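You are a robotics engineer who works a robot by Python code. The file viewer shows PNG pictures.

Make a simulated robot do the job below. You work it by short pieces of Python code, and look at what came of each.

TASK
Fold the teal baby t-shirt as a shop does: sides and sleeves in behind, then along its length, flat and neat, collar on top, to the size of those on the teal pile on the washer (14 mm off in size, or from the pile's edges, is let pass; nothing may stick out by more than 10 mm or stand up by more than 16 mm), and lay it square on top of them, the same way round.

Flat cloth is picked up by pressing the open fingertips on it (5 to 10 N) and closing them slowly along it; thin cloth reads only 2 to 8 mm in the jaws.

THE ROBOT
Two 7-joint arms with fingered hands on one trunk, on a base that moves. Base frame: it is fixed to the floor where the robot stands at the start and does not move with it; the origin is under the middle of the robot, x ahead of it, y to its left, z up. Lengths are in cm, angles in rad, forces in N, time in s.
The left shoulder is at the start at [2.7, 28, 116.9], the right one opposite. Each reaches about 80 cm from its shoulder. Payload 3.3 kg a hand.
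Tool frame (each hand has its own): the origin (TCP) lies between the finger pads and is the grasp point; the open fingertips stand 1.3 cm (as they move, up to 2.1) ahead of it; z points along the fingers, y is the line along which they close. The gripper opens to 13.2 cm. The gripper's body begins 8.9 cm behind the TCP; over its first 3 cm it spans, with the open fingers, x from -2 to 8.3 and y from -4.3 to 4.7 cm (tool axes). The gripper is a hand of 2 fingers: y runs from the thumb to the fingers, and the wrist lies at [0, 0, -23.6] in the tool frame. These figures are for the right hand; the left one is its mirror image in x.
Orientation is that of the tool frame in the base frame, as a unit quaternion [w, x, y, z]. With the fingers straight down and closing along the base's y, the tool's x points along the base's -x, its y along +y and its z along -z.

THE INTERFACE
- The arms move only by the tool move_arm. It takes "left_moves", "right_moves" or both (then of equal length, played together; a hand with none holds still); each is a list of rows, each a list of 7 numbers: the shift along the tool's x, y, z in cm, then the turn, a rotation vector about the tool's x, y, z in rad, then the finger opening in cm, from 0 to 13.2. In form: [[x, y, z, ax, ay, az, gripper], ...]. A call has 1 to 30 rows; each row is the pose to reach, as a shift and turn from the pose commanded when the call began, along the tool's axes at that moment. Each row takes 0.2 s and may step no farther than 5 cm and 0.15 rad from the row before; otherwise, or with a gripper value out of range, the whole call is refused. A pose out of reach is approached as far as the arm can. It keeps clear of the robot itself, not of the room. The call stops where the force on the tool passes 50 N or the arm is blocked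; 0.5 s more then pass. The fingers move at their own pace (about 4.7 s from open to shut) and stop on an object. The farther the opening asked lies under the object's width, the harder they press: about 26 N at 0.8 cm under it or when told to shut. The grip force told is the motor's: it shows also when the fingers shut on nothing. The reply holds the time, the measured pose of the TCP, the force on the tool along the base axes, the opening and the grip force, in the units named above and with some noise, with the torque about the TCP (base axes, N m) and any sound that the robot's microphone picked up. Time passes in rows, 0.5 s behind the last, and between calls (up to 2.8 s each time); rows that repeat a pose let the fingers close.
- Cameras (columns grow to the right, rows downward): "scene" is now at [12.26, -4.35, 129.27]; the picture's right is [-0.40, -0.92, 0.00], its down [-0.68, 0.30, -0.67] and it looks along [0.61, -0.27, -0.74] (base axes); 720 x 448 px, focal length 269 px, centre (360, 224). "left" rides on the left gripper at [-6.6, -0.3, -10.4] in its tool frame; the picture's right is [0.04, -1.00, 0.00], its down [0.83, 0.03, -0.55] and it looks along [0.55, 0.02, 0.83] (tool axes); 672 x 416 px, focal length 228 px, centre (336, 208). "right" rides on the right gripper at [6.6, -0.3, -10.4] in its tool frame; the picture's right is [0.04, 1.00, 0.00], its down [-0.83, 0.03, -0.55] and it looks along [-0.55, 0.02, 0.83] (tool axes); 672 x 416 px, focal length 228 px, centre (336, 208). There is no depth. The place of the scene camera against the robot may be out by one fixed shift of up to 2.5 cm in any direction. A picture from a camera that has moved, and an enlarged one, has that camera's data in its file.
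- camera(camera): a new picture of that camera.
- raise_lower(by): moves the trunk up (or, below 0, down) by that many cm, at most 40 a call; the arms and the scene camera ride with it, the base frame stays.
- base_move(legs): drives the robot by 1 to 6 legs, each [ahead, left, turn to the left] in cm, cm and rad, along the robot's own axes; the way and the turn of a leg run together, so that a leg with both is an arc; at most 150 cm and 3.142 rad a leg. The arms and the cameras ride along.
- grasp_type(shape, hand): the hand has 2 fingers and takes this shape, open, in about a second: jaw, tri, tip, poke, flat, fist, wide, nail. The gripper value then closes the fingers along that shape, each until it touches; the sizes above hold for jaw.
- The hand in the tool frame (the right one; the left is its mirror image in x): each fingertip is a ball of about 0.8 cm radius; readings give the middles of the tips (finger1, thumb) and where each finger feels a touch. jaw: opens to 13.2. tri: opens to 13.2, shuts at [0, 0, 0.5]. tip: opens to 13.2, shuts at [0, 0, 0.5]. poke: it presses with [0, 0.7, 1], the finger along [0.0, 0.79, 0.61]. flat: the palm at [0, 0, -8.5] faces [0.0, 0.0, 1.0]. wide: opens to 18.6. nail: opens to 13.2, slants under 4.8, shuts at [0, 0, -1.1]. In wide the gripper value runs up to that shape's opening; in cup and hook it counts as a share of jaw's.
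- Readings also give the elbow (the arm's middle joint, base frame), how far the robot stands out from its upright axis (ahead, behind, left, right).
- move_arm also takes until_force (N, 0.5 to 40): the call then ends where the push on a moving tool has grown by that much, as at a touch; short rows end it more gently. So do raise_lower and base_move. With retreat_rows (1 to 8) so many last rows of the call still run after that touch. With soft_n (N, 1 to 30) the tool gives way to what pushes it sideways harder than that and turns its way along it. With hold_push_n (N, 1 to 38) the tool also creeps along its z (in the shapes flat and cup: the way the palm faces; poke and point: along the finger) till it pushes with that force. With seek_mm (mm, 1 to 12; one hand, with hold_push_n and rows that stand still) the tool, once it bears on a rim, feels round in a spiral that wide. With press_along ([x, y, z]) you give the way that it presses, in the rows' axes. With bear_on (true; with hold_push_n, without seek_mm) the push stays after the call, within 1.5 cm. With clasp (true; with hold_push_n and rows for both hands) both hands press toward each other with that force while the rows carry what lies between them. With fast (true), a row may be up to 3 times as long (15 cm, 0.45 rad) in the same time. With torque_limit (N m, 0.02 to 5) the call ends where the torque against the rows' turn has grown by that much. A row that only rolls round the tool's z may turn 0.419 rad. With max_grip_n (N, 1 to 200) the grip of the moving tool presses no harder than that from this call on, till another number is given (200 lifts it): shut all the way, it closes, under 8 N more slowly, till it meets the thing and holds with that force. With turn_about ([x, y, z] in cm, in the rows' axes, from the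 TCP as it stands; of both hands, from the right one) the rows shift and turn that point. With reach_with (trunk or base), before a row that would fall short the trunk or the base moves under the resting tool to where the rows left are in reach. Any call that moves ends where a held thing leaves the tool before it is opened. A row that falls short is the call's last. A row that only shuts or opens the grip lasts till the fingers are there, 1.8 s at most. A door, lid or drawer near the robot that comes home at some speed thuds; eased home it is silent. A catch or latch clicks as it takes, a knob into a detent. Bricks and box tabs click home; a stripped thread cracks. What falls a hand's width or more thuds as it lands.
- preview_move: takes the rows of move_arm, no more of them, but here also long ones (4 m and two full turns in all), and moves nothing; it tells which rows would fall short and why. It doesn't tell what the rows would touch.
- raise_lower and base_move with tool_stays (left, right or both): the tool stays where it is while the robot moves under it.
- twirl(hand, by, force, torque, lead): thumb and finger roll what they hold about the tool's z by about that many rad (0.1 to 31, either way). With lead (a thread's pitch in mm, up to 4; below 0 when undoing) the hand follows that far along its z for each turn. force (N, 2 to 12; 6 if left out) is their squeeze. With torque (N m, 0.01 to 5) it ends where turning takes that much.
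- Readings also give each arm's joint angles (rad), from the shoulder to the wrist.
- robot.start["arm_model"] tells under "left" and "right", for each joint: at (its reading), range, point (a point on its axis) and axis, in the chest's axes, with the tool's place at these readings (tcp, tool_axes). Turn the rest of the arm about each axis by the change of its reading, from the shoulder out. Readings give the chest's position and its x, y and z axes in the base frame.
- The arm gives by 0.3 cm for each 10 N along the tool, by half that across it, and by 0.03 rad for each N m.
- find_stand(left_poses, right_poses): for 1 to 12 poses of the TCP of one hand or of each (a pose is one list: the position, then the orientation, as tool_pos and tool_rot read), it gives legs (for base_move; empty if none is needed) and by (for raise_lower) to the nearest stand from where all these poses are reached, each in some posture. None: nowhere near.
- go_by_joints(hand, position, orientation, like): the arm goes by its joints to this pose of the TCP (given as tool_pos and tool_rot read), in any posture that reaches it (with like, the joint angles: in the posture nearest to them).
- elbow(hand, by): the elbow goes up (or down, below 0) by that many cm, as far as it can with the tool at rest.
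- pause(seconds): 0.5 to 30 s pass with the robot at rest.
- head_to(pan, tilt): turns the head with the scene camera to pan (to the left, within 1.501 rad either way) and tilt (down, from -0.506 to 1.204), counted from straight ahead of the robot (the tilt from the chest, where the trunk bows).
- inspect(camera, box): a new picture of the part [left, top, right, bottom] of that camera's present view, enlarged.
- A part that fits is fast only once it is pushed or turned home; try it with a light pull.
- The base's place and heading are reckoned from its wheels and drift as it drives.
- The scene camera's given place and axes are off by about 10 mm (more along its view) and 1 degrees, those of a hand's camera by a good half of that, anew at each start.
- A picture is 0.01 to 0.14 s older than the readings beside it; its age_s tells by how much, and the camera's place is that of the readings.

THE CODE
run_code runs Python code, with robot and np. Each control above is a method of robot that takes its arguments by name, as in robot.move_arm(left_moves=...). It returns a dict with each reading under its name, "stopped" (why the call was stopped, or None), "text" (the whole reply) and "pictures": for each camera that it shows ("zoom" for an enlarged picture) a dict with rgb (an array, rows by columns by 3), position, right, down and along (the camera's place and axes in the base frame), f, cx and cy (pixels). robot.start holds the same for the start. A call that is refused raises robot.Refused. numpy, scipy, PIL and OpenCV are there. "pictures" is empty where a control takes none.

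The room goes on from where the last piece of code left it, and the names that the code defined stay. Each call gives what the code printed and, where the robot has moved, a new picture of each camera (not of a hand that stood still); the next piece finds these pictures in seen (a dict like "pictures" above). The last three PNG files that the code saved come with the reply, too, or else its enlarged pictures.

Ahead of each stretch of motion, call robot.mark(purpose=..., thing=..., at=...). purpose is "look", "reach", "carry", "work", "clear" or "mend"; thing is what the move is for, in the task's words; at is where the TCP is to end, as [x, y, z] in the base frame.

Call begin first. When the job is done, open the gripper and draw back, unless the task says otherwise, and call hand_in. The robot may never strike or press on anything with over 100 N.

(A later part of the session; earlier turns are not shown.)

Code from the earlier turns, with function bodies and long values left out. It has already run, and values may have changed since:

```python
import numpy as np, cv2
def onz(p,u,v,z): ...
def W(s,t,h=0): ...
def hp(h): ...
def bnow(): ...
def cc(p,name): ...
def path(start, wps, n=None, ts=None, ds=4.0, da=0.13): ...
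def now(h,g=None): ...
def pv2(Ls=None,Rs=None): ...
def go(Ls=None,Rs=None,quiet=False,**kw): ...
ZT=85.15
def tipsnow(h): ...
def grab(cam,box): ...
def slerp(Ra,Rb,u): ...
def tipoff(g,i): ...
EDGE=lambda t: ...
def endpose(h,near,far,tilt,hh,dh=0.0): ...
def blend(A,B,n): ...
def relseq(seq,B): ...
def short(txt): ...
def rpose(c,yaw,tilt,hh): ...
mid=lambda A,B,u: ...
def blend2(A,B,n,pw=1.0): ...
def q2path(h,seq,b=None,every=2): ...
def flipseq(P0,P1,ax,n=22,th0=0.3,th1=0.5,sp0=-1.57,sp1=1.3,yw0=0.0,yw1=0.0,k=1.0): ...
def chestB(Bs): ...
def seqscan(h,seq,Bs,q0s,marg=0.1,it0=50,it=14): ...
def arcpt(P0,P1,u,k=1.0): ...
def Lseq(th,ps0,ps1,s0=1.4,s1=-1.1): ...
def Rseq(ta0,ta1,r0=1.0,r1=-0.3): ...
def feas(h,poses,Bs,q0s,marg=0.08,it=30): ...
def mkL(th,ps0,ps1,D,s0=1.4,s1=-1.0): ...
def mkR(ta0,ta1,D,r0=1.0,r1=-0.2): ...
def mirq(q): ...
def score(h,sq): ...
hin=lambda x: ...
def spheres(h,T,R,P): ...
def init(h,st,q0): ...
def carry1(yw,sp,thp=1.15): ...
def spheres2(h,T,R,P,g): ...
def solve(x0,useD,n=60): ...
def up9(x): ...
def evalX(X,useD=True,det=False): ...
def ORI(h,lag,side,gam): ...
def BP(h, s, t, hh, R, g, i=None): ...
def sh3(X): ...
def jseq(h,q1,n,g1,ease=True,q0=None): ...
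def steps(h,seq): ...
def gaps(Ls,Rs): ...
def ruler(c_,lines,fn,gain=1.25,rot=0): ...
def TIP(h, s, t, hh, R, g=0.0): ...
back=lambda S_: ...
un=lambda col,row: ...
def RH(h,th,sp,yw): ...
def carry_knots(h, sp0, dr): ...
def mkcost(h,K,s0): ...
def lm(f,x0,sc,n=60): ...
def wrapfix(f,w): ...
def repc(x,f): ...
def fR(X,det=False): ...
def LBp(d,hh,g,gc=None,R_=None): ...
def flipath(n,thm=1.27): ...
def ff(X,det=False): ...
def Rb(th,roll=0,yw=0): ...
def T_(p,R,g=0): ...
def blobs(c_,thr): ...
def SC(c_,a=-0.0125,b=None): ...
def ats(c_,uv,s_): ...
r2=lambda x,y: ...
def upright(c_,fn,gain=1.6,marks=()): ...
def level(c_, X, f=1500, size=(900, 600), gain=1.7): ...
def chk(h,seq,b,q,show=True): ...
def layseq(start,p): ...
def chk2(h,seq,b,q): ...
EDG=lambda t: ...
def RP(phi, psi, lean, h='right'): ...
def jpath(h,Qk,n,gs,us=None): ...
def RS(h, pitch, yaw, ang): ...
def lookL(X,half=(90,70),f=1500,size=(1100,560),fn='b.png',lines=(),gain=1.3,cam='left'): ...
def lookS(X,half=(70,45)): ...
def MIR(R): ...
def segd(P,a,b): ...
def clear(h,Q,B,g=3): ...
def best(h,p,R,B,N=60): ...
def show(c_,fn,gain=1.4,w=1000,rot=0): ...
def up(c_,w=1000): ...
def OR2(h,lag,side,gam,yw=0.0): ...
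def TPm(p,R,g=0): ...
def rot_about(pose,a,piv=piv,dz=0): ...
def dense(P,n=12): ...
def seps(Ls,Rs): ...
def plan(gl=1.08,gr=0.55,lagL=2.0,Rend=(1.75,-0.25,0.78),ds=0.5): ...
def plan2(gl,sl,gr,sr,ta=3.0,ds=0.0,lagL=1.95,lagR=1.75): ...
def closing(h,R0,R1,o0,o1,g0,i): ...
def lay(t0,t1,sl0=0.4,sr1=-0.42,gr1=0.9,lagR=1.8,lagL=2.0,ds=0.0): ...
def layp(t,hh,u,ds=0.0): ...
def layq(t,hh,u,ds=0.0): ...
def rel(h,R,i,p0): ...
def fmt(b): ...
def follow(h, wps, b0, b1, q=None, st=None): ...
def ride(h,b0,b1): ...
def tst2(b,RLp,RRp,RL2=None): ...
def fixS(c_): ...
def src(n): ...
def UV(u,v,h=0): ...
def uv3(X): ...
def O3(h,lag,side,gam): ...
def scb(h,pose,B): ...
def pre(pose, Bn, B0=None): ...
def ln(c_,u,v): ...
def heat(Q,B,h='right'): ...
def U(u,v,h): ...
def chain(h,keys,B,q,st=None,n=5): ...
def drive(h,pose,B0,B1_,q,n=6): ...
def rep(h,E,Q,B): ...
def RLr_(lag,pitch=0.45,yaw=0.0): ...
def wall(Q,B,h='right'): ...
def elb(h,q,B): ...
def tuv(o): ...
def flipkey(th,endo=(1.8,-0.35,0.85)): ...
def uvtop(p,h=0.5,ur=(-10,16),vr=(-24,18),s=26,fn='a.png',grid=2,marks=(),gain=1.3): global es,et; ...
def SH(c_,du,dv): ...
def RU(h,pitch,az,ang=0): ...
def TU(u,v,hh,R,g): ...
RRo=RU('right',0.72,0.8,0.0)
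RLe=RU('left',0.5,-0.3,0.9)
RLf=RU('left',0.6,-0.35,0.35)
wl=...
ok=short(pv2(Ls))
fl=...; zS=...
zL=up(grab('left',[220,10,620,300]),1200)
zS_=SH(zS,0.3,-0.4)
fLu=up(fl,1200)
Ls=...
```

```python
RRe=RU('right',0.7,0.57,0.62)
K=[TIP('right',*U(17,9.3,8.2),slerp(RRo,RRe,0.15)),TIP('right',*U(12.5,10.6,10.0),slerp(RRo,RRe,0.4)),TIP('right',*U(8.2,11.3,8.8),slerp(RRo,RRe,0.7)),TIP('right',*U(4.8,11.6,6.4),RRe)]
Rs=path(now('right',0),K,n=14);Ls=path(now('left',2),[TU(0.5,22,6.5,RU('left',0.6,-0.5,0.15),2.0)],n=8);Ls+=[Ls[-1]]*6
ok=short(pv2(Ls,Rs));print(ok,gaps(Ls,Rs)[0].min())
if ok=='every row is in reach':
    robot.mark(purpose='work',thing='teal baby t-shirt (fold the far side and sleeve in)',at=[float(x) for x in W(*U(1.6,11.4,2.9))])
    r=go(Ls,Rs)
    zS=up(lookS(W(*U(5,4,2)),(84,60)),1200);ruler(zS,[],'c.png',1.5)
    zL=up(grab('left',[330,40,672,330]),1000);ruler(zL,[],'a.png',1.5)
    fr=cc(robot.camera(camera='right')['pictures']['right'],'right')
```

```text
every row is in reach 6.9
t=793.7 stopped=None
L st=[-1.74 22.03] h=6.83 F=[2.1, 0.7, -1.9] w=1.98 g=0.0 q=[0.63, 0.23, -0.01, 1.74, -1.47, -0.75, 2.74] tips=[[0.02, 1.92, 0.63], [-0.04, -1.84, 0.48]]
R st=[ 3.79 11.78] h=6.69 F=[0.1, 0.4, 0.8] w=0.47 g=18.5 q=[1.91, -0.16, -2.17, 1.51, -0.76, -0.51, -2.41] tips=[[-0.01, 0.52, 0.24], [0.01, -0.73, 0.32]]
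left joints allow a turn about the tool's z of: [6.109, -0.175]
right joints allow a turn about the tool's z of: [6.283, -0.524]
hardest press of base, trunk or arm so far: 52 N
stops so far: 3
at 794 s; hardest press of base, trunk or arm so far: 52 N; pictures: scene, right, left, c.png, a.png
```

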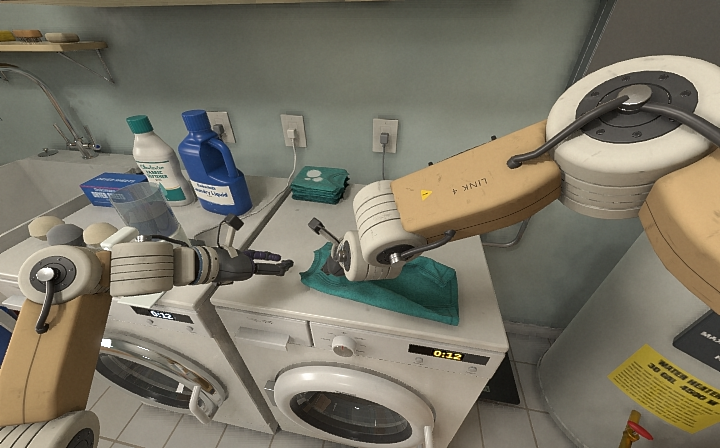

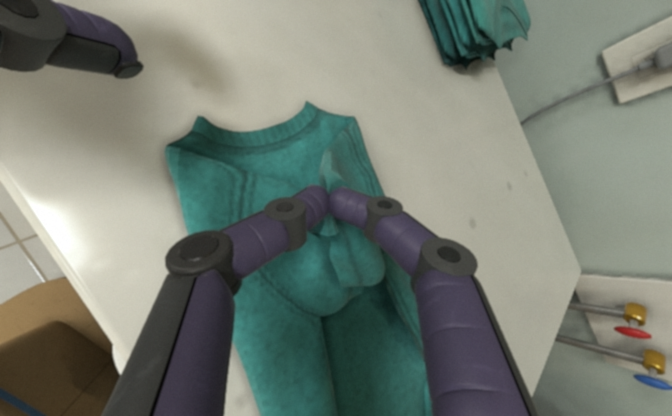

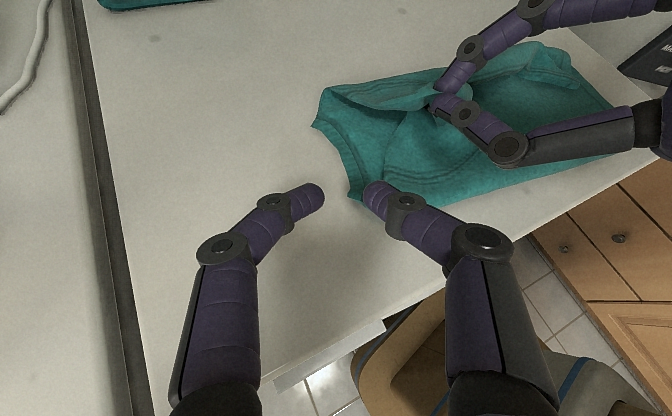

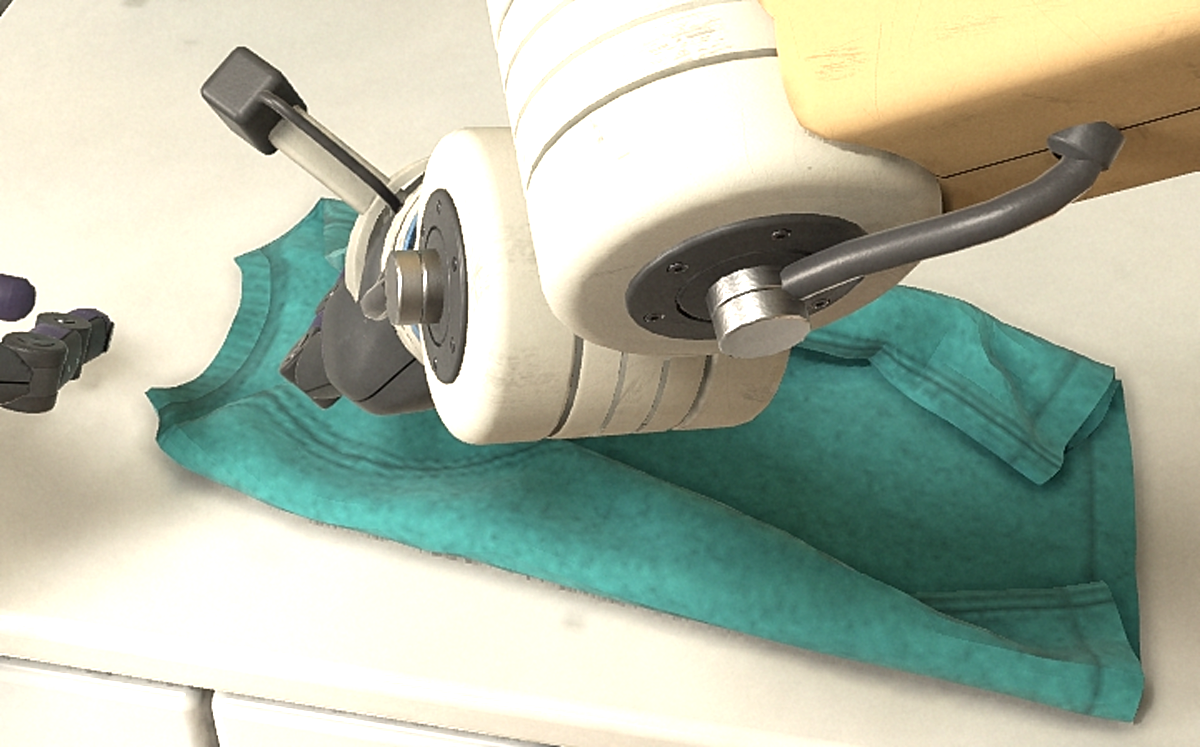

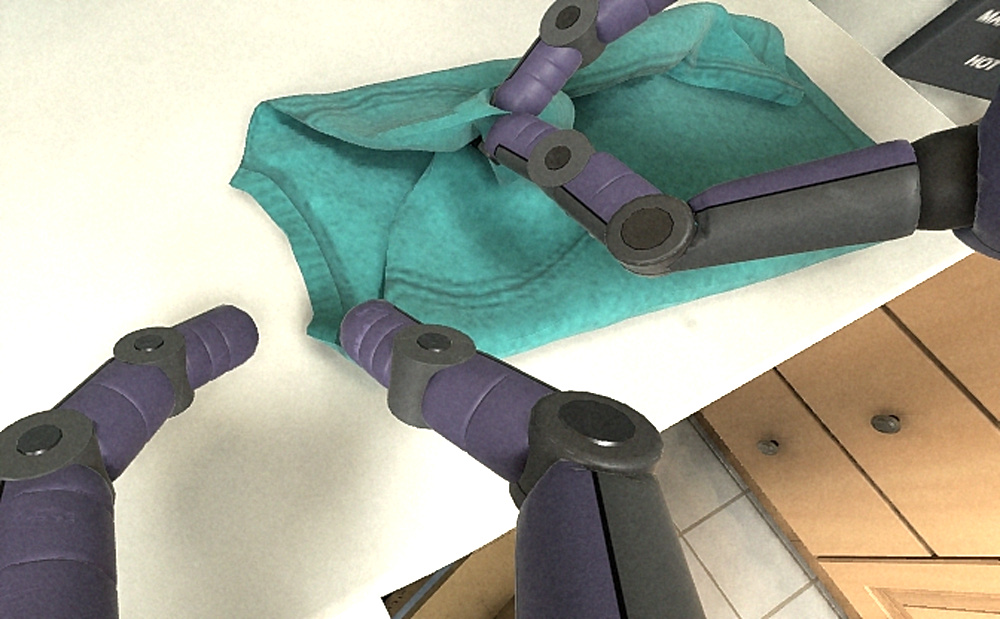

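```python
zR=up(grab('right',[150,80,460,360]),1000);ruler(zR,[],'b.png',1.7)
zL2=up(grab('left',[390,60,500,140]),1000);ruler(zL2,[],'a.png',1.5)
zS_=SH(zS,0.3,-0.4);fl=cc(robot.camera(camera='left')['pictures']['left'],'left')
for nm,o in [('far sh',[(zS_,324,199),(zL,262,102),(fr,355,118)]),('far neck',[(zS_,234,259),(zL,229,183),(fr,307,101)]),('near neck',[(zS_,145,391),(zL,307,329),(fr,199,116)]),('near sh',[(zS_,157,440),(fr,165,148)])]: print(nm,tuv(o))
print('far edge L',[uv3(onz(zL,u,v,ZT+1.0)) for u,v in [(262,102),(330,91),(420,75),(505,58),(620,32)]])
print('far edge R',[uv3(onz(fr,u,v,ZT+1.0)) for u,v in [(355,118),(365,150),(385,195)]])
```

```text
far sh (array([13.66, 16.64,  1.31]), array([0.12, 0.14, 0.03]))
far neck (array([10.66, 19.59,  0.24]), array([0.16, 0.18, 0.03]))
near neck (array([ 2.26, 19.91,  1.34]), array([0.13, 0.22, 0.12]))
near sh (array([-0.37, 18.4 ,  1.81]), array([0.04, 0.04]))
far edge L [array([14.2 , 16.42,  1.  ]), array([13.77, 12.93,  1.  ]), array([13.25,  7.94,  1.  ]), array([12.84,  2.72,  1.  ]), array([12.42, -5.29,  1.  ])]
far edge R [array([13.91, 16.74,  1.  ]), array([13.31, 13.8 ,  1.  ]), array([13.09,  9.38,  1.  ])]
at 794 s; hardest press of base, trunk or arm so far: 52 N; pictures: b.png, a.png
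```

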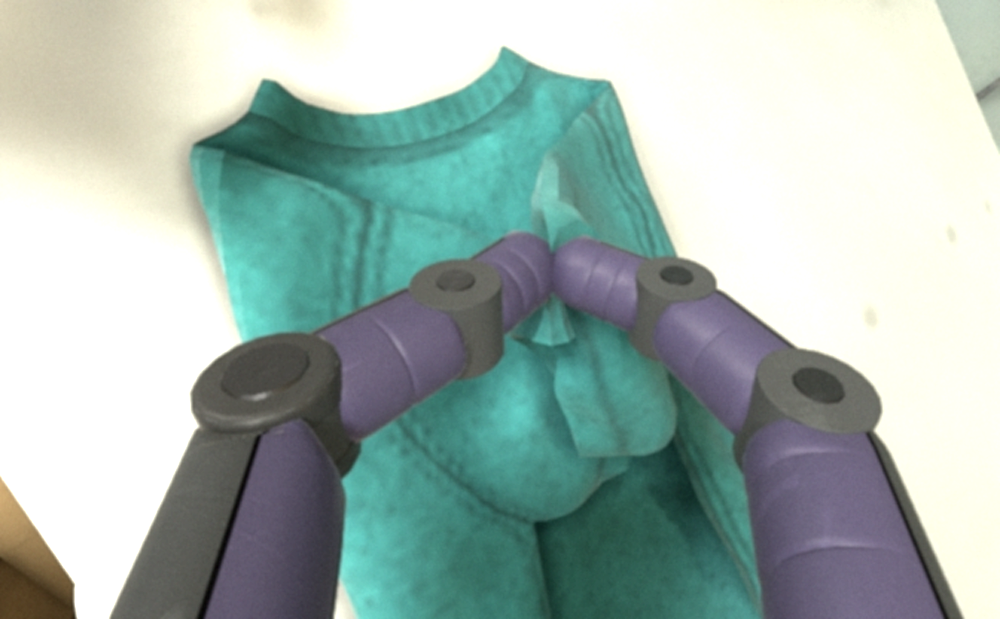

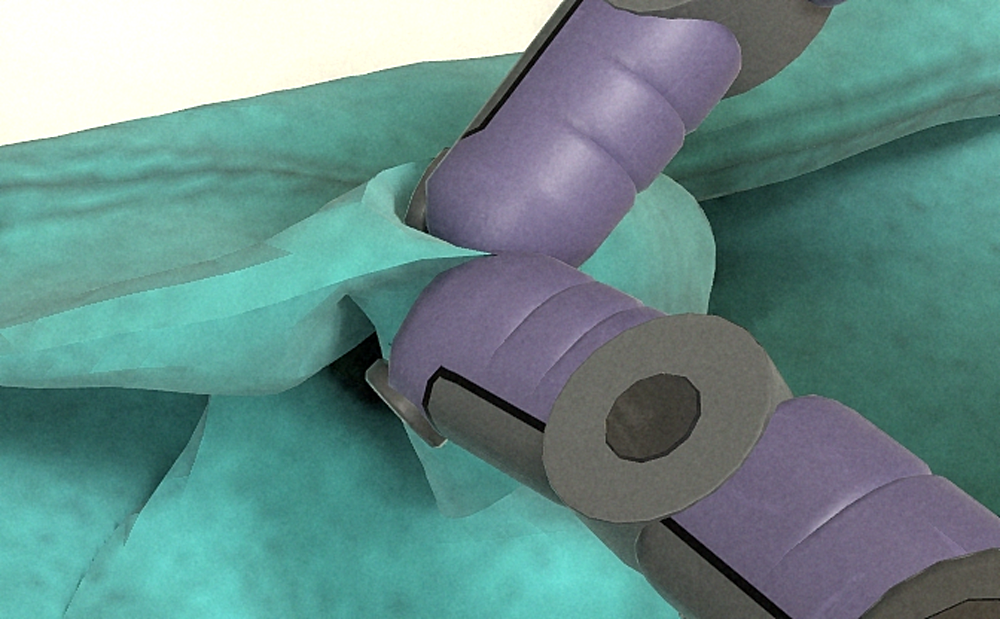

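```python
K=[TIP('right',*U(2.5,11.5,4.9),RRe),TIP('right',*U(1.0,11.3,3.5),RRe)]
Rs=path(now('right',0),K,n=6)
r=go(None,Rs)
zS=up(lookS(W(*U(5,4,2)),(84,60)),1200);ruler(zS,[],'c.png',1.5)
zL=up(grab('left',[290,30,600,260]),1100);ruler(zL,[],'a.png',1.5)
zR=up(grab('right',[150,50,520,400]),1000);ruler(zR,[],'b.png',1.7)
```

```text
t=795.3 stopped=None
L st=[-1.73 22.05] h=6.78 F=[2.1, 0.7, -1.7] w=1.98 g=0.1 q=[0.62, 0.23, -0.01, 1.74, -1.46, -0.75, 2.73] tips=[[0.02, 1.92, 0.63], [-0.04, -1.84, 0.48]]
R st=[-0.04 11.17] h=3.74 F=[0.3, 0.3, 0.6] w=0.47 g=17.9 q=[1.82, -0.18, -2.13, 1.59, -0.86, -0.66, -2.33] tips=[[-0.01, 0.52, 0.24], [0.01, -0.73, 0.32]]
right joints allow a turn about the tool's z of: [6.283, -0.524]
hardest press of base, trunk or arm so far: 52 N
stops so far: 3
at 795 s; hardest press of base, trunk or arm so far: 52 N; pictures: scene, right, c.png, a.png, b.png
```

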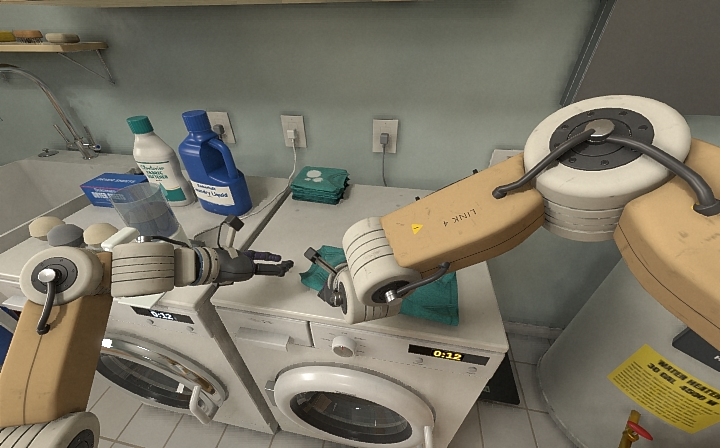

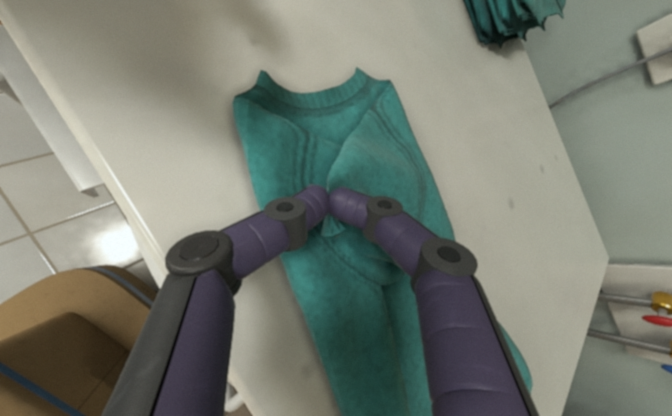

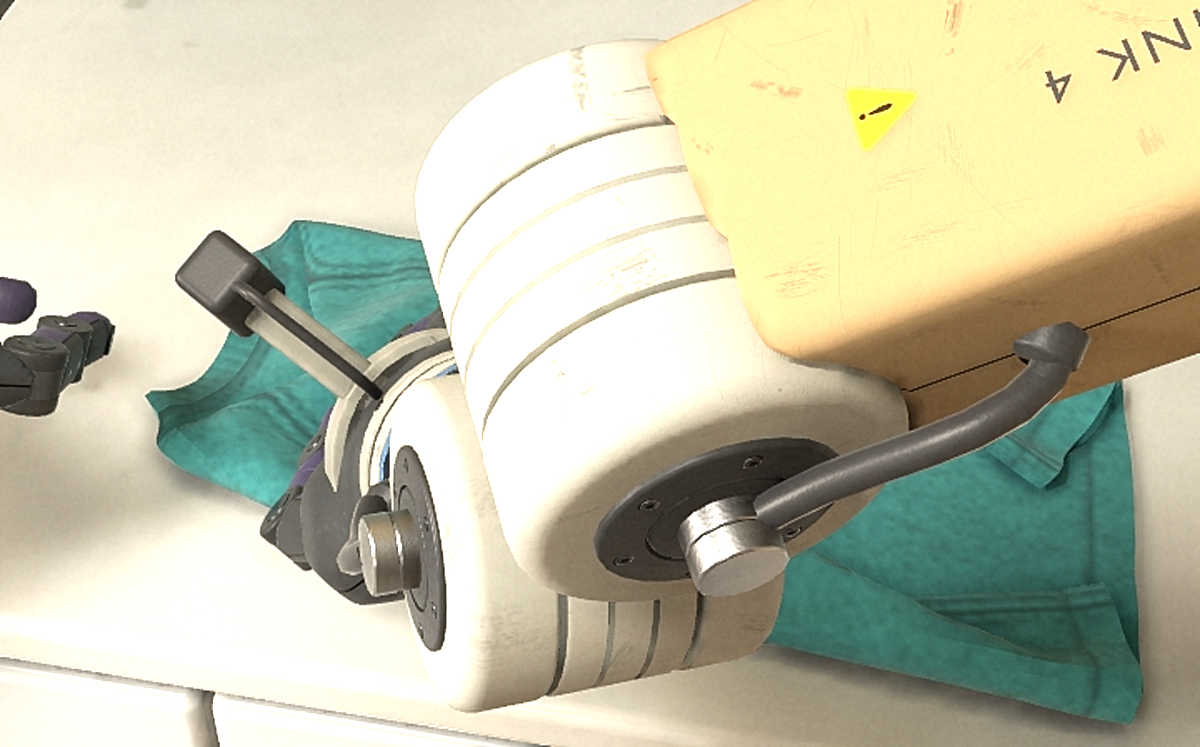

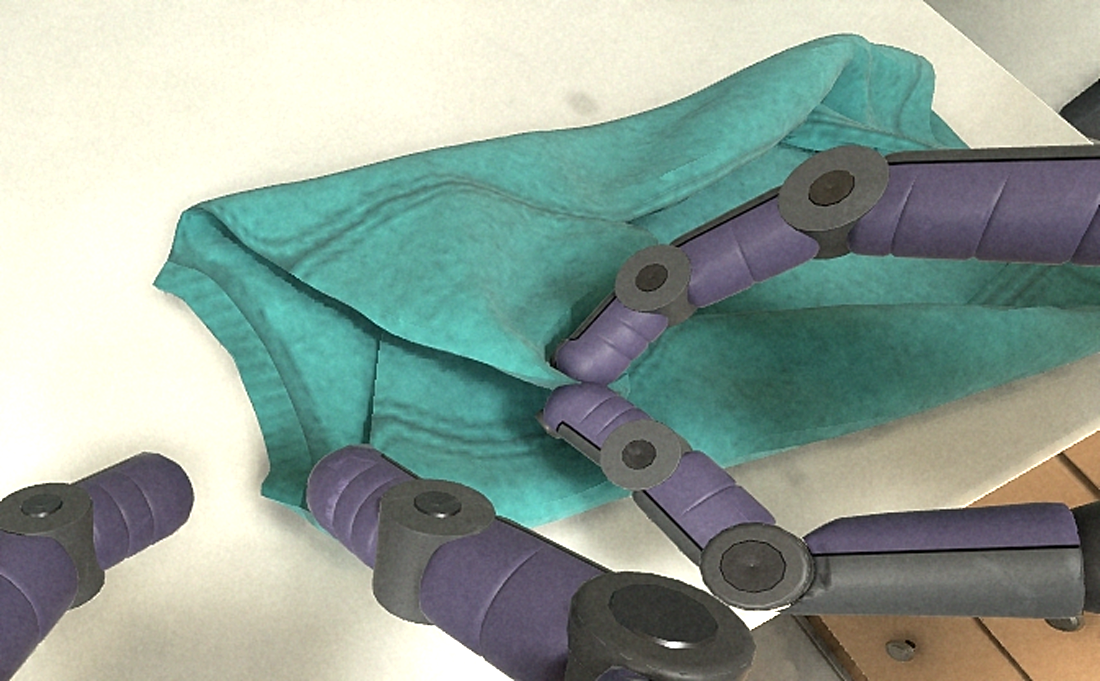

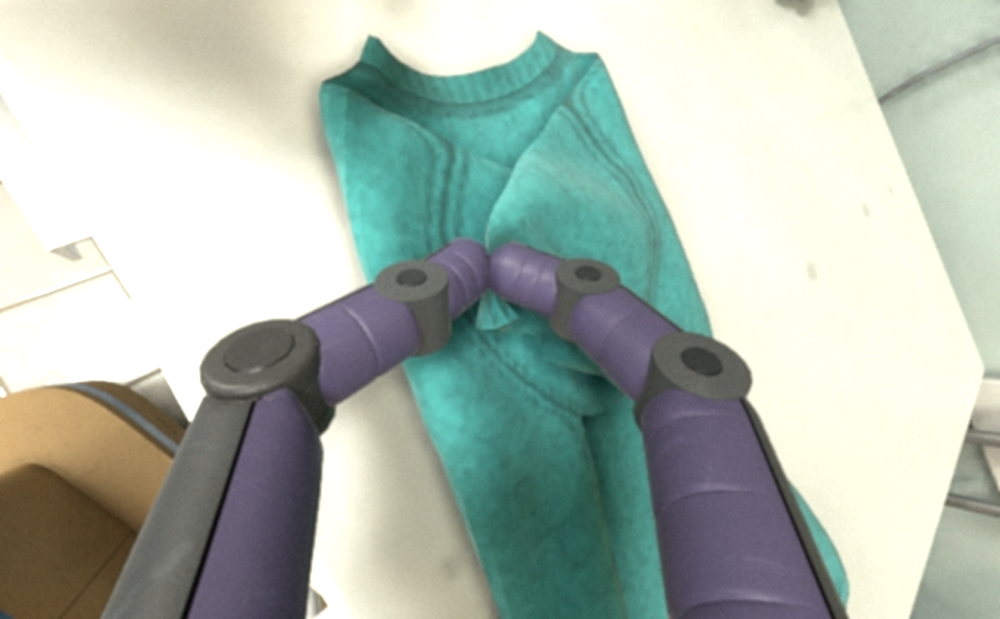

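```python
print('far edge L',[uv3(onz(zL,u,v,ZT+1.1)).tolist() for u,v in [(188,207),(300,180),(420,152),(560,128),(700,90),(830,38)]])
print('far edge R',[uv3(onz(zR,u,v,ZT+1.1)).tolist() for u,v in [(600,57),(628,125),(665,210),(708,320)]])
print('near edge R',[uv3(onz(zR,u,v,ZT+0.9)).tolist() for u,v in [(321,88),(345,195),(365,275),(418,405),(465,510),(498,612)]])
print('near edge L',[uv3(onz(zL,u,v,ZT+0.7)).tolist() for u,v in [(540,524),(735,465),(880,420),(1090,360)]])
print('far sh',tuv([(zL,188,209),(zR,598,54)]),'far armpit',uv3(onz(zL,630,222,ZT+1.5)))
uvtop([zR],h=1.1,ur=(-8,20),vr=(-10,22),s=28,fn='b.png',gain=1.5)
```

```text
far edge L [[12.67, 17.52, 1.1], [12.5, 13.36, 1.1], [12.26, 8.53, 1.1], [11.55, 2.58, 1.1], [11.44, -4.55, 1.1], [12.18, -12.9, 1.1]]
far edge R [[12.53, 17.35, 1.1], [12.3, 13.97, 1.1], [12.13, 9.58, 1.1], [11.57, 3.85, 1.1]]
near edge R [[-0.09, 18.85, 0.9], [-1.06, 15.45, 0.9], [-1.72, 12.94, 0.9], [-2.23, 8.55, 0.9], [-2.55, 4.82, 0.9], [-3.2, 1.44, 0.9]]
near edge L [[-1.58, 12.63, 0.7], [-2.45, 5.54, 0.7], [-3.15, -0.46, 0.7], [-4.47, -10.28, 0.7]]
far sh (array([12.62, 17.54,  1.03]), array([0.02, 0.02])) far armpit [6.48 3.46 1.5 ]
at 795 s; hardest press of base, trunk or arm so far: 52 N; pictures: b.png
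```

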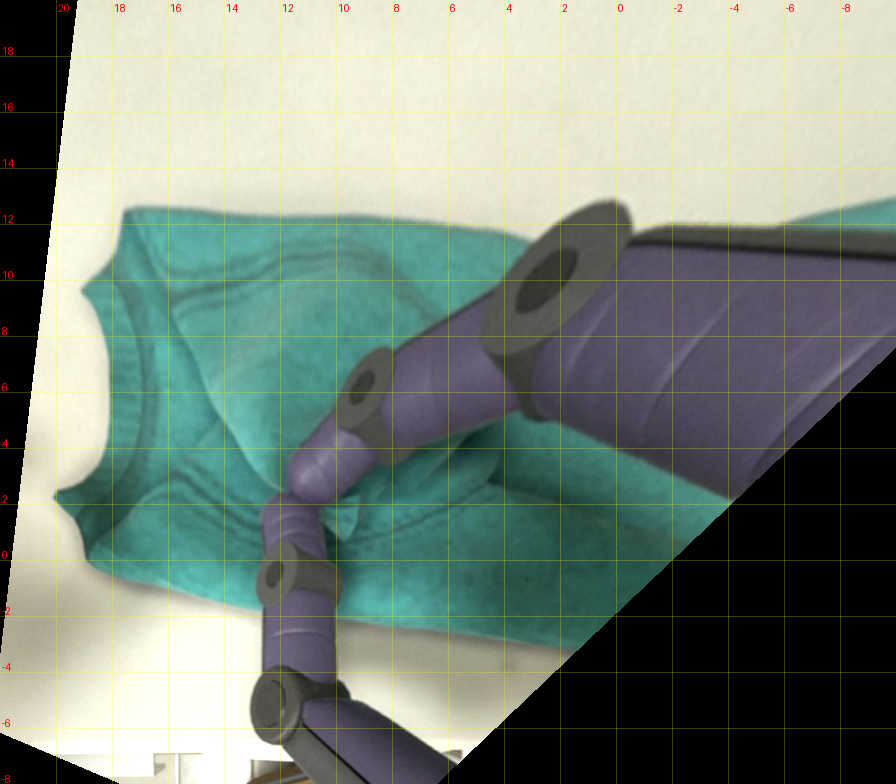

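```python
RRf=RU('right',0.85,0.8,0.1)
wr=[(1.15,11.3,3.05,0,0),(1.2,11.3,2.75,0,0),(1.2,11.35,2.75,1.4,0),(1.2,11.45,2.8,1.9,0.1),(1.2,11.6,3.1,2.2,0.25),(1.3,11.5,4.2,2.3,0.45),(1.8,10.3,5.9,2.3,0.65),(2.6,7.6,7.2,2.3,0.85),(3.4,4.2,7.8,2.3,1),(4.0,0.8,7.9,2.3,1),(4.4,-2,7.8,2.3,1)]
Rs=[TU(u_,v_,h_,slerp(RRe,RRf,a_),g_) for u_,v_,h_,g_,a_ in wr]
ok=short(pv2(None,Rs));print(ok,steps('right',Rs),[uv3(p+R@tipoff(max(g,0.2),1))[2] for p,R,g in Rs[:6]])
if ok=='every row is in reach' and steps('right',Rs)[1]<0.15:
    robot.mark(purpose='clear',thing='teal baby t-shirt (far cuff)',at=[float(x) for x in Rs[-1][0]])
    r=go(None,Rs)
    zS=up(lookS(W(*U(5,3,2)),(84,60)),1200);ruler(zS,[],'c.png',1.5)
    zL=up(grab('left',[290,20,660,260]),1100);ruler(zL,[],'a.png',1.5)
```

```text
every row is in reach (np.float64(3.55), np.float64(0.084)) [np.float64(2.61), np.float64(2.31), np.float64(2.04), np.float64(2.04), np.float64(2.39), np.float64(3.62)]
t=798.6 stopped=None
L st=[-1.69 22.02] h=6.79 F=[2.3, 0.7, -1.5] w=1.98 g=0.1 q=[0.62, 0.23, -0.01, 1.74, -1.47, -0.74, 2.73] tips=[[0.02, 1.92, 0.63], [-0.04, -1.84, 0.48]]
R st=[ 4.35 -1.86] h=8.17 F=[0.0, 0.2, 0.6] w=2.30 g=0.0 q=[1.88, 0.49, -1.97, 1.92, -0.75, -0.4, -2.46] tips=[[-0.04, 1.97, 0.49], [-0.05, -2.05, 0.51]]
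right joints allow a turn about the tool's z of: [5.76, -0.698]
hardest press of base, trunk or arm so far: 52 N
stops so far: 3
at 799 s; hardest press of base, trunk or arm so far: 52 N; pictures: scene, right, c.png, a.png
```

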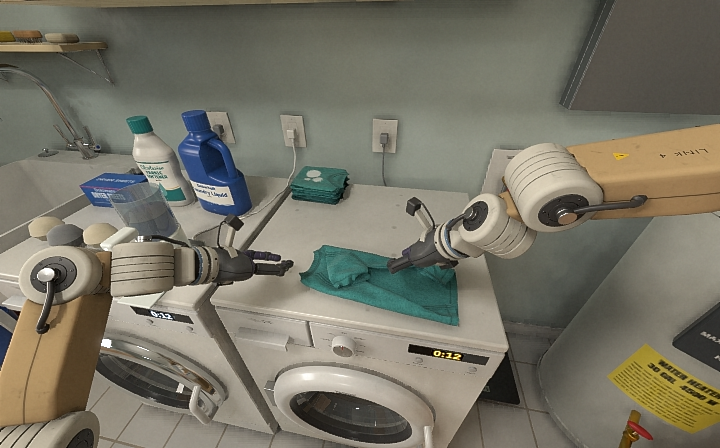

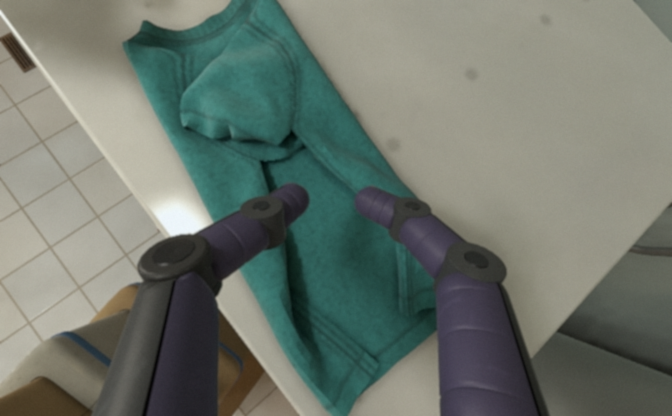

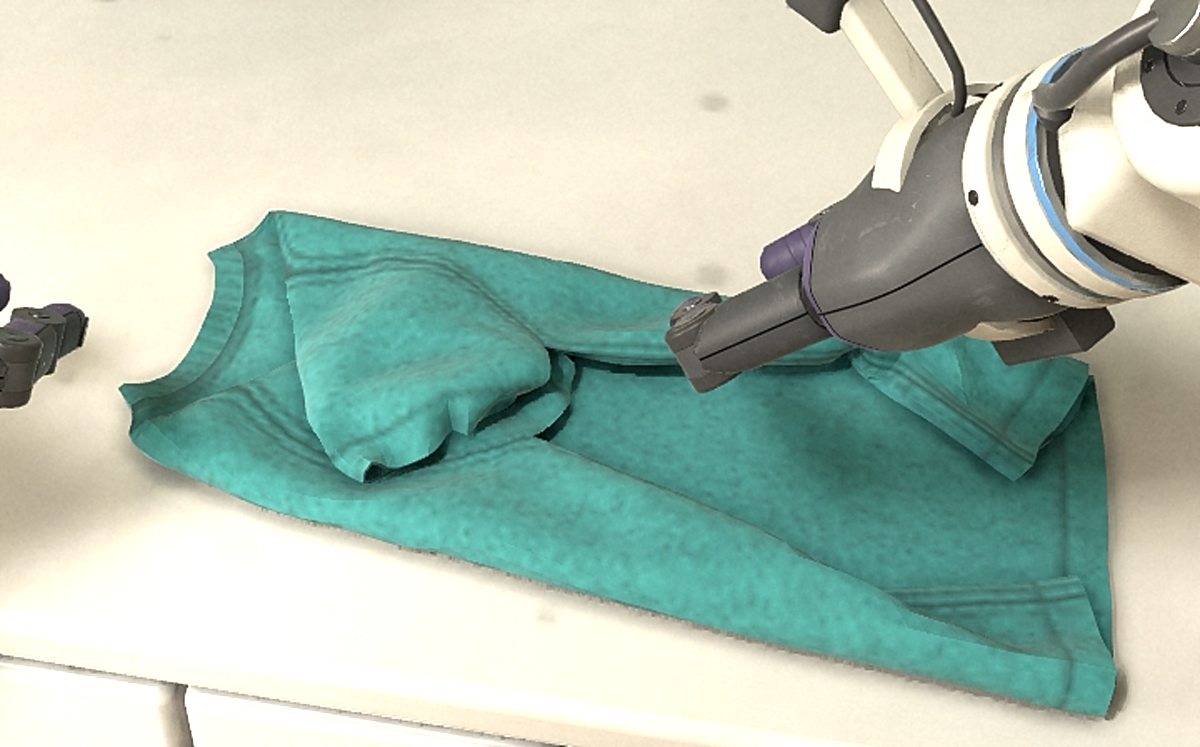

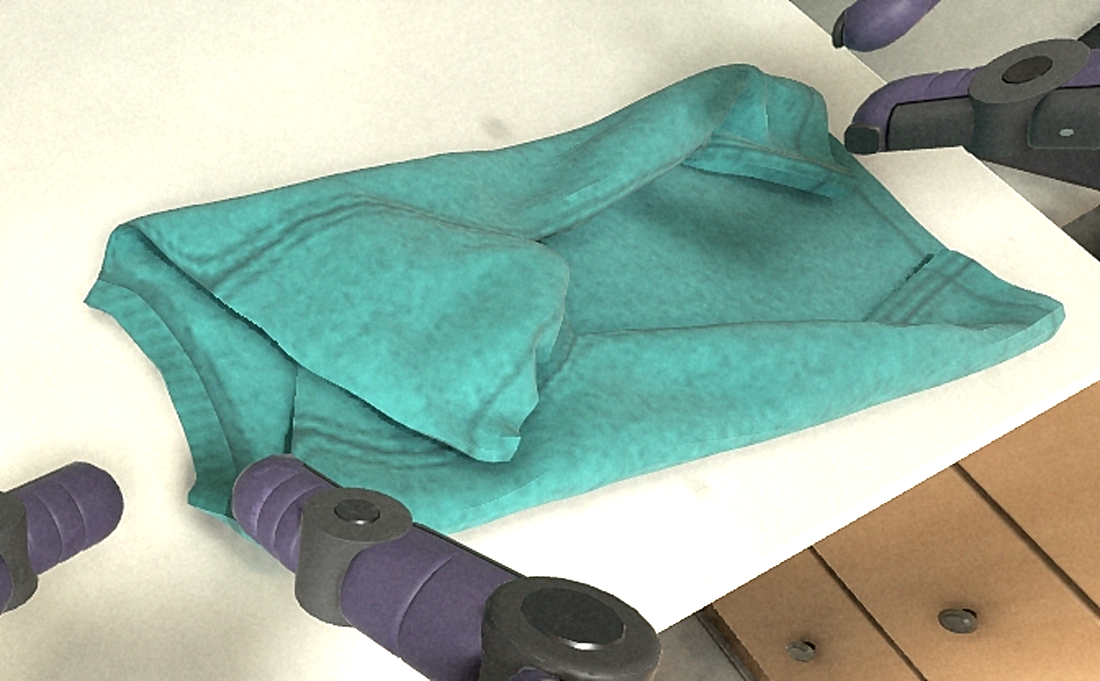

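```python
zR=up(grab('right',[160,60,340,200]),1100);ruler(zR,[],'b.png',1.8)
zS=up(lookS(W(*U(4,6.5,2)),(28,22)),1100);ruler(zS,[],'c.png',1.6)
zR2=up(grab('right',[230,200,450,416]),800);ruler(zR2,[],'a.png',1.8)
```

```text
at 799 s; hardest press of base, trunk or arm so far: 52 N; pictures: b.png, c.png, a.png
```

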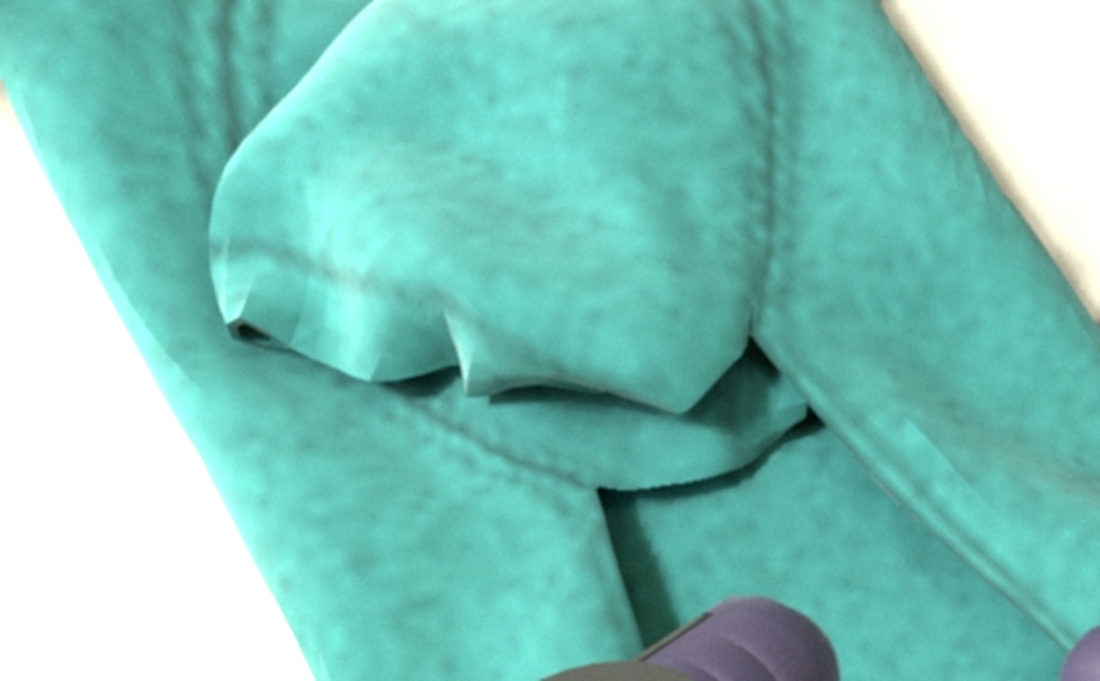

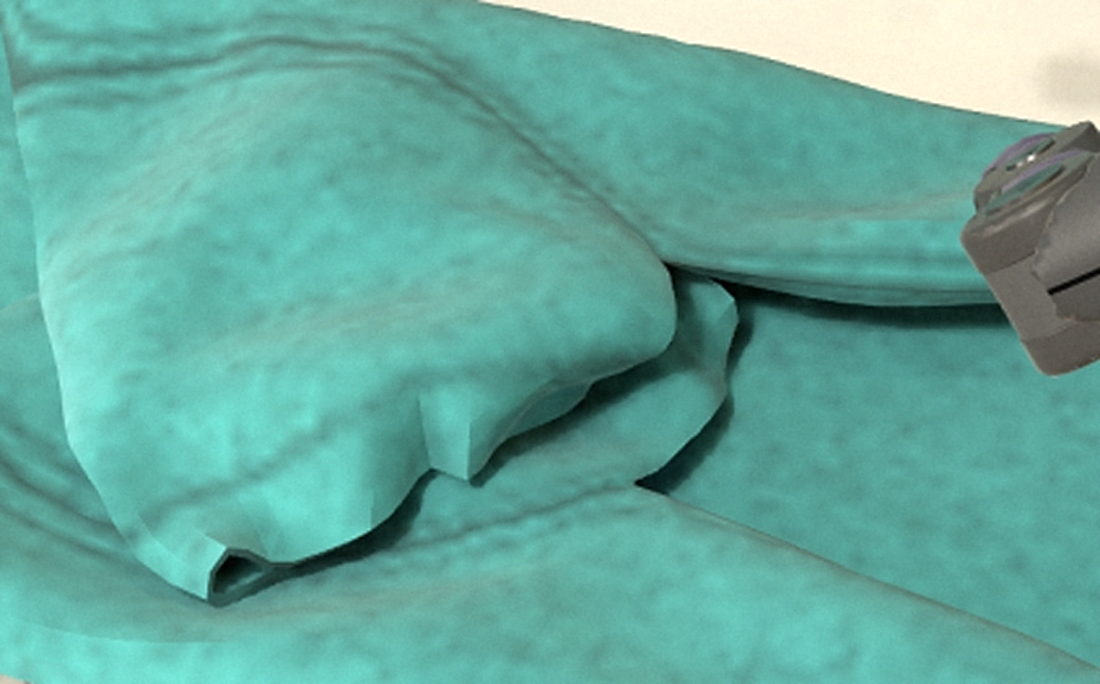

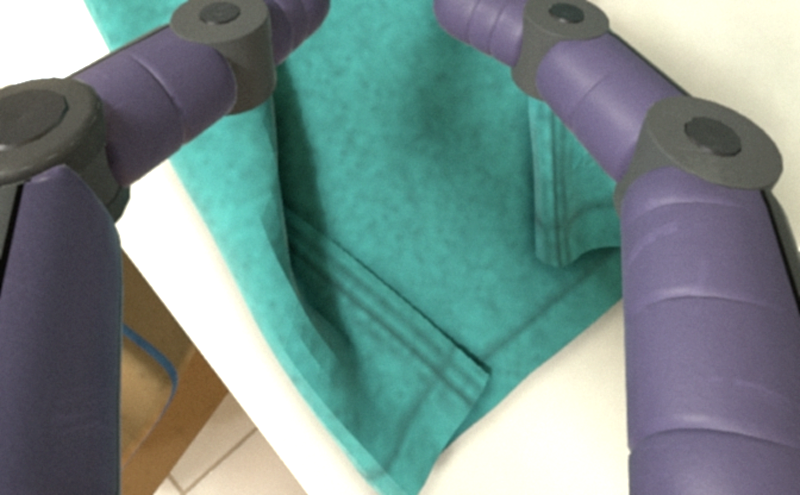

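```python
zS_=SH(zS,0.3,-0.4)
for nm,o in [('top corner',[(zS_,208,600),(zR,229,326)]),('cuff kink',[(zS_,468,480),(zR,468,395)]),('kink top',[(zS_,421,395),(zR,445,310)]),('fold corner',[(zS_,668,345),(zR,683,412)]),('far armpit',[(zS_,668,264),(zR,750,335)]),('near armpit',[(zS_,637,484),(zR,598,489)]),('near cuff corner',[(zS_,736,305),(zR,806,410)]),('mid',[(zS_,372,530),(zR,370,380)])]: print(nm,tuv(o))
zSh=SH(up(lookS(W(*U(3,-9,1)),(46,40)),1100),0.3,-0.4);ruler(zSh,[],'c.png',1.6)
print('near hem flap corner',uv3(onz(zR2,490,372,ZT+0.7)),'far',uv3(onz(zR2,537,258,ZT+0.7)))
```

```text
top corner (array([-0.44, 10.11,  1.43]), array([0.18, 0.18]))
cuff kink (array([1.96, 6.93, 1.71]), array([0.07, 0.07]))
kink top (array([2.48, 7.69, 2.72]), array([0.08, 0.08]))
fold corner (array([4.51, 4.55, 2.15]), array([0.04, 0.04]))
far armpit (array([6.12, 4.9 , 2.16]), array([0.12, 0.12]))
near armpit (array([2.71, 4.67, 1.23]), array([0.05, 0.05]))
near cuff corner (array([6.35, 3.83, 1.16]), array([0., 0.]))
mid (array([0.87, 8.04, 1.68]), array([0.07, 0.07]))
near hem flap corner [  0.52 -13.72   0.7 ] far [  4.18 -11.95   0.7 ]
at 799 s; hardest press of base, trunk or arm so far: 52 N; pictures: c.png
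```

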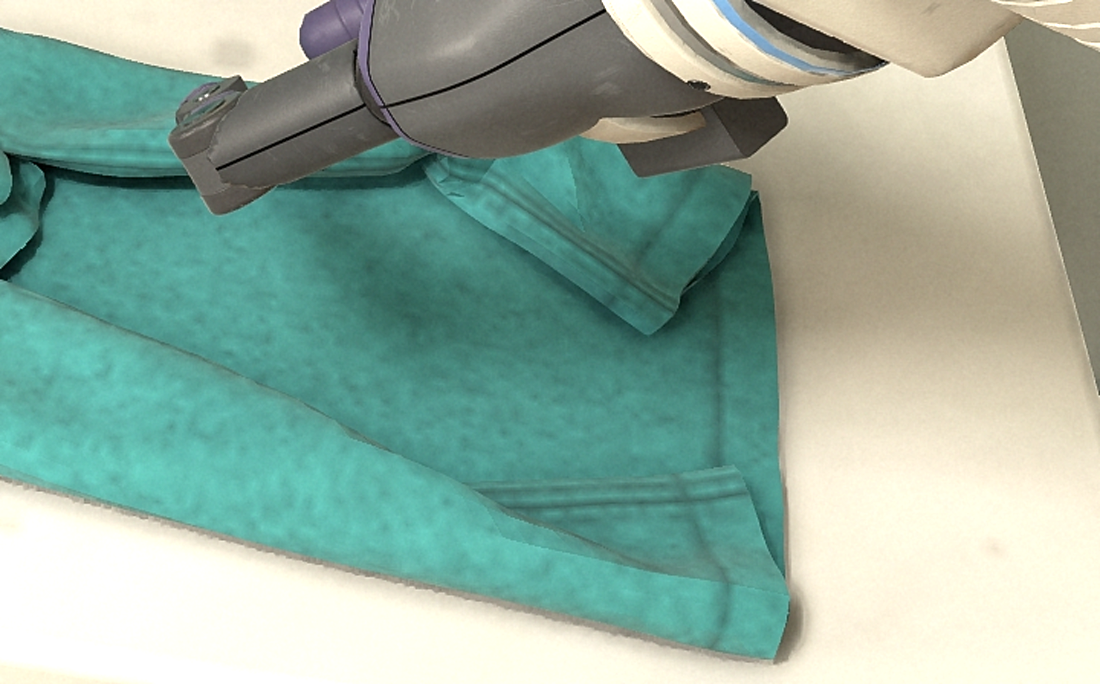

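```python
RRk=RU('right',0.85,0.66,0.0);Kc=np.array([2.6,7.65])
Rs=path(now('right',2.3),[TU(3.0,4.5,6.8,slerp(hp('right')[1],RRk,0.7),2.3),TU(*Kc,4.4,RRk,2.3)],n=7)
ok=short(pv2(None,Rs));print(ok,steps('right',Rs),gaps([now('left')]*7,Rs)[0].min())
if ok=='every row is in reach':
    robot.mark(purpose='mend',thing='teal baby t-shirt (tucked corner of the far cuff)',at=[float(x) for x in TU(*Kc,2,RRk,0)[0]])
    r=go(None,Rs)
    tg=TU(*Kc,2.0,RRk,2.3);zR=up(grab('right',[240,130,440,300]),1000);ruler(zR,[[tg[0]+RRk@tipoff(2.3,i)] for i in (0,1)],'b.png',1.7)
```

```text
every row is in reach (np.float64(1.66), np.float64(0.037)) 9.3
t=800.5 stopped=None
L st=[-1.7  22.07] h=6.80 F=[2.2, 0.6, -1.7] w=1.98 g=0.1 q=[0.62, 0.23, -0.01, 1.74, -1.47, -0.74, 2.74] tips=[[0.02, 1.92, 0.63], [-0.04, -1.84, 0.48]]
R st=[1.8  7.65] h=4.74 F=[0.1, 0.2, 1.3] w=2.30 g=0.0 q=[1.77, 0.07, -1.92, 1.63, -0.91, -0.52, -2.06] tips=[[-0.04, 1.97, 0.49], [-0.05, -2.05, 0.51]]
right joints allow a turn about the tool's z of: [6.283, -1.222]
hardest press of base, trunk or arm so far: 52 N
stops so far: 3
at 800 s; hardest press of base, trunk or arm so far: 52 N; pictures: scene, right, b.png
```

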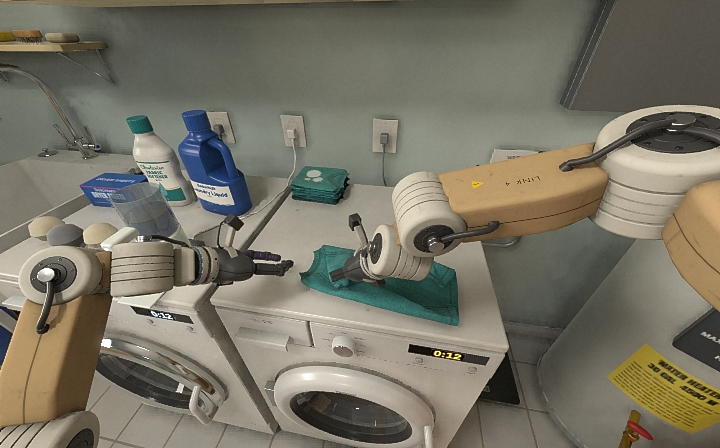

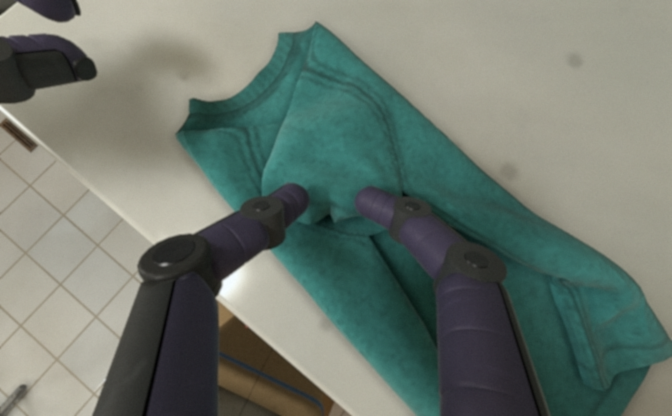

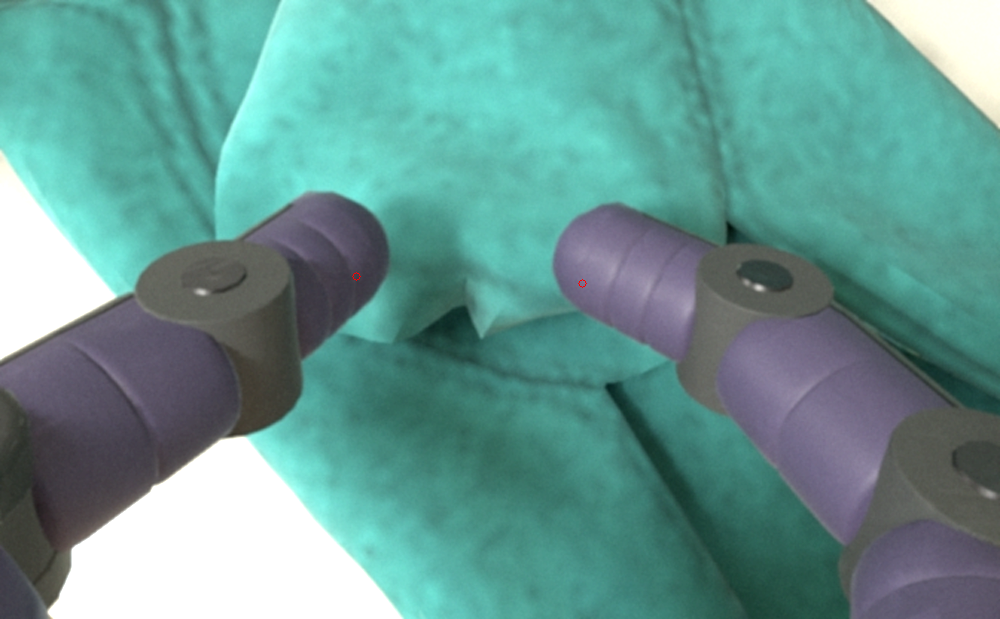

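```python
Kc=np.array([2.45,8.45])
Rs=[TU(*Kc,h_,RRk,g_) for h_,g_ in [(3.5,2.3),(2.6,2.3),(2.05,2.3),(1.85,2.1),(1.8,1.7),(1.8,1.25),(1.8,0),(1.85,0),(1.9,0),(1.95,0),(2.0,0),(2.0,0)]]
r=go(None,Rs,max_grip_n=14);print(np.linalg.norm(np.subtract(*tipsnow('right'))))
zR=up(grab('right',[240,130,440,300]),1000);ruler(zR,[],'a.png',1.7)
Rs=path(now('right',0),[TIP('right',*U(3.0,8.0,4.2),RRk),TIP('right',*U(3.6,7.3,6.3),RRk)],n=6)
r=go(None,Rs)
zR=up(grab('right',[220,130,480,350]),1000);ruler(zR,[],'b.png',1.7)
zL=up(grab('left',[340,30,540,190]),1000);ruler(zL,[],'c.png',1.5)
```

```text
t=803.4 stopped=None
L st=[-1.71 22.06] h=6.79 F=[2.2, 0.5, -1.7] w=1.98 g=0.0 q=[0.62, 0.23, -0.01, 1.74, -1.47, -0.74, 2.73] tips=[[0.02, 1.92, 0.63], [-0.04, -1.84, 0.48]]
R st=[1.5  8.41] h=2.29 F=[0.2, 0.1, 0.5] w=0.72 g=13.5 q=[1.71, 0.04, -1.95, 1.58, -0.86, -0.55, -2.08] tips=[[0.03, 0.75, 0.27], [0.02, -0.96, 0.32]]
right joints allow a turn about the tool's z of: [6.283, -1.222]
hardest press of base, trunk or arm so far: 52 N
stops so far: 3
1.7107600650003496
t=804.9 stopped=None
L st=[-1.72 22.04] h=6.81 F=[2.2, 0.4, -1.7] w=1.98 g=0.1 q=[0.62, 0.23, -0.01, 1.74, -1.47, -0.74, 2.73] tips=[[0.02, 1.92, 0.63], [-0.04, -1.84, 0.48]]
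R st=[2.81 7.4 ] h=6.53 F=[0.1, 0.1, 0.4] w=0.68 g=14.0 q=[1.8, 0.1, -1.89, 1.62, -0.92, -0.46, -2.09] tips=[[0.03, 0.75, 0.27], [0.02, -0.96, 0.32]]
right joints allow a turn about the tool's z of: [5.585, -1.222]
hardest press of base, trunk or arm so far: 52 N
stops so far: 3
at 805 s; hardest press of base, trunk or arm so far: 52 N; pictures: scene, right, a.png, b.png, c.png
```

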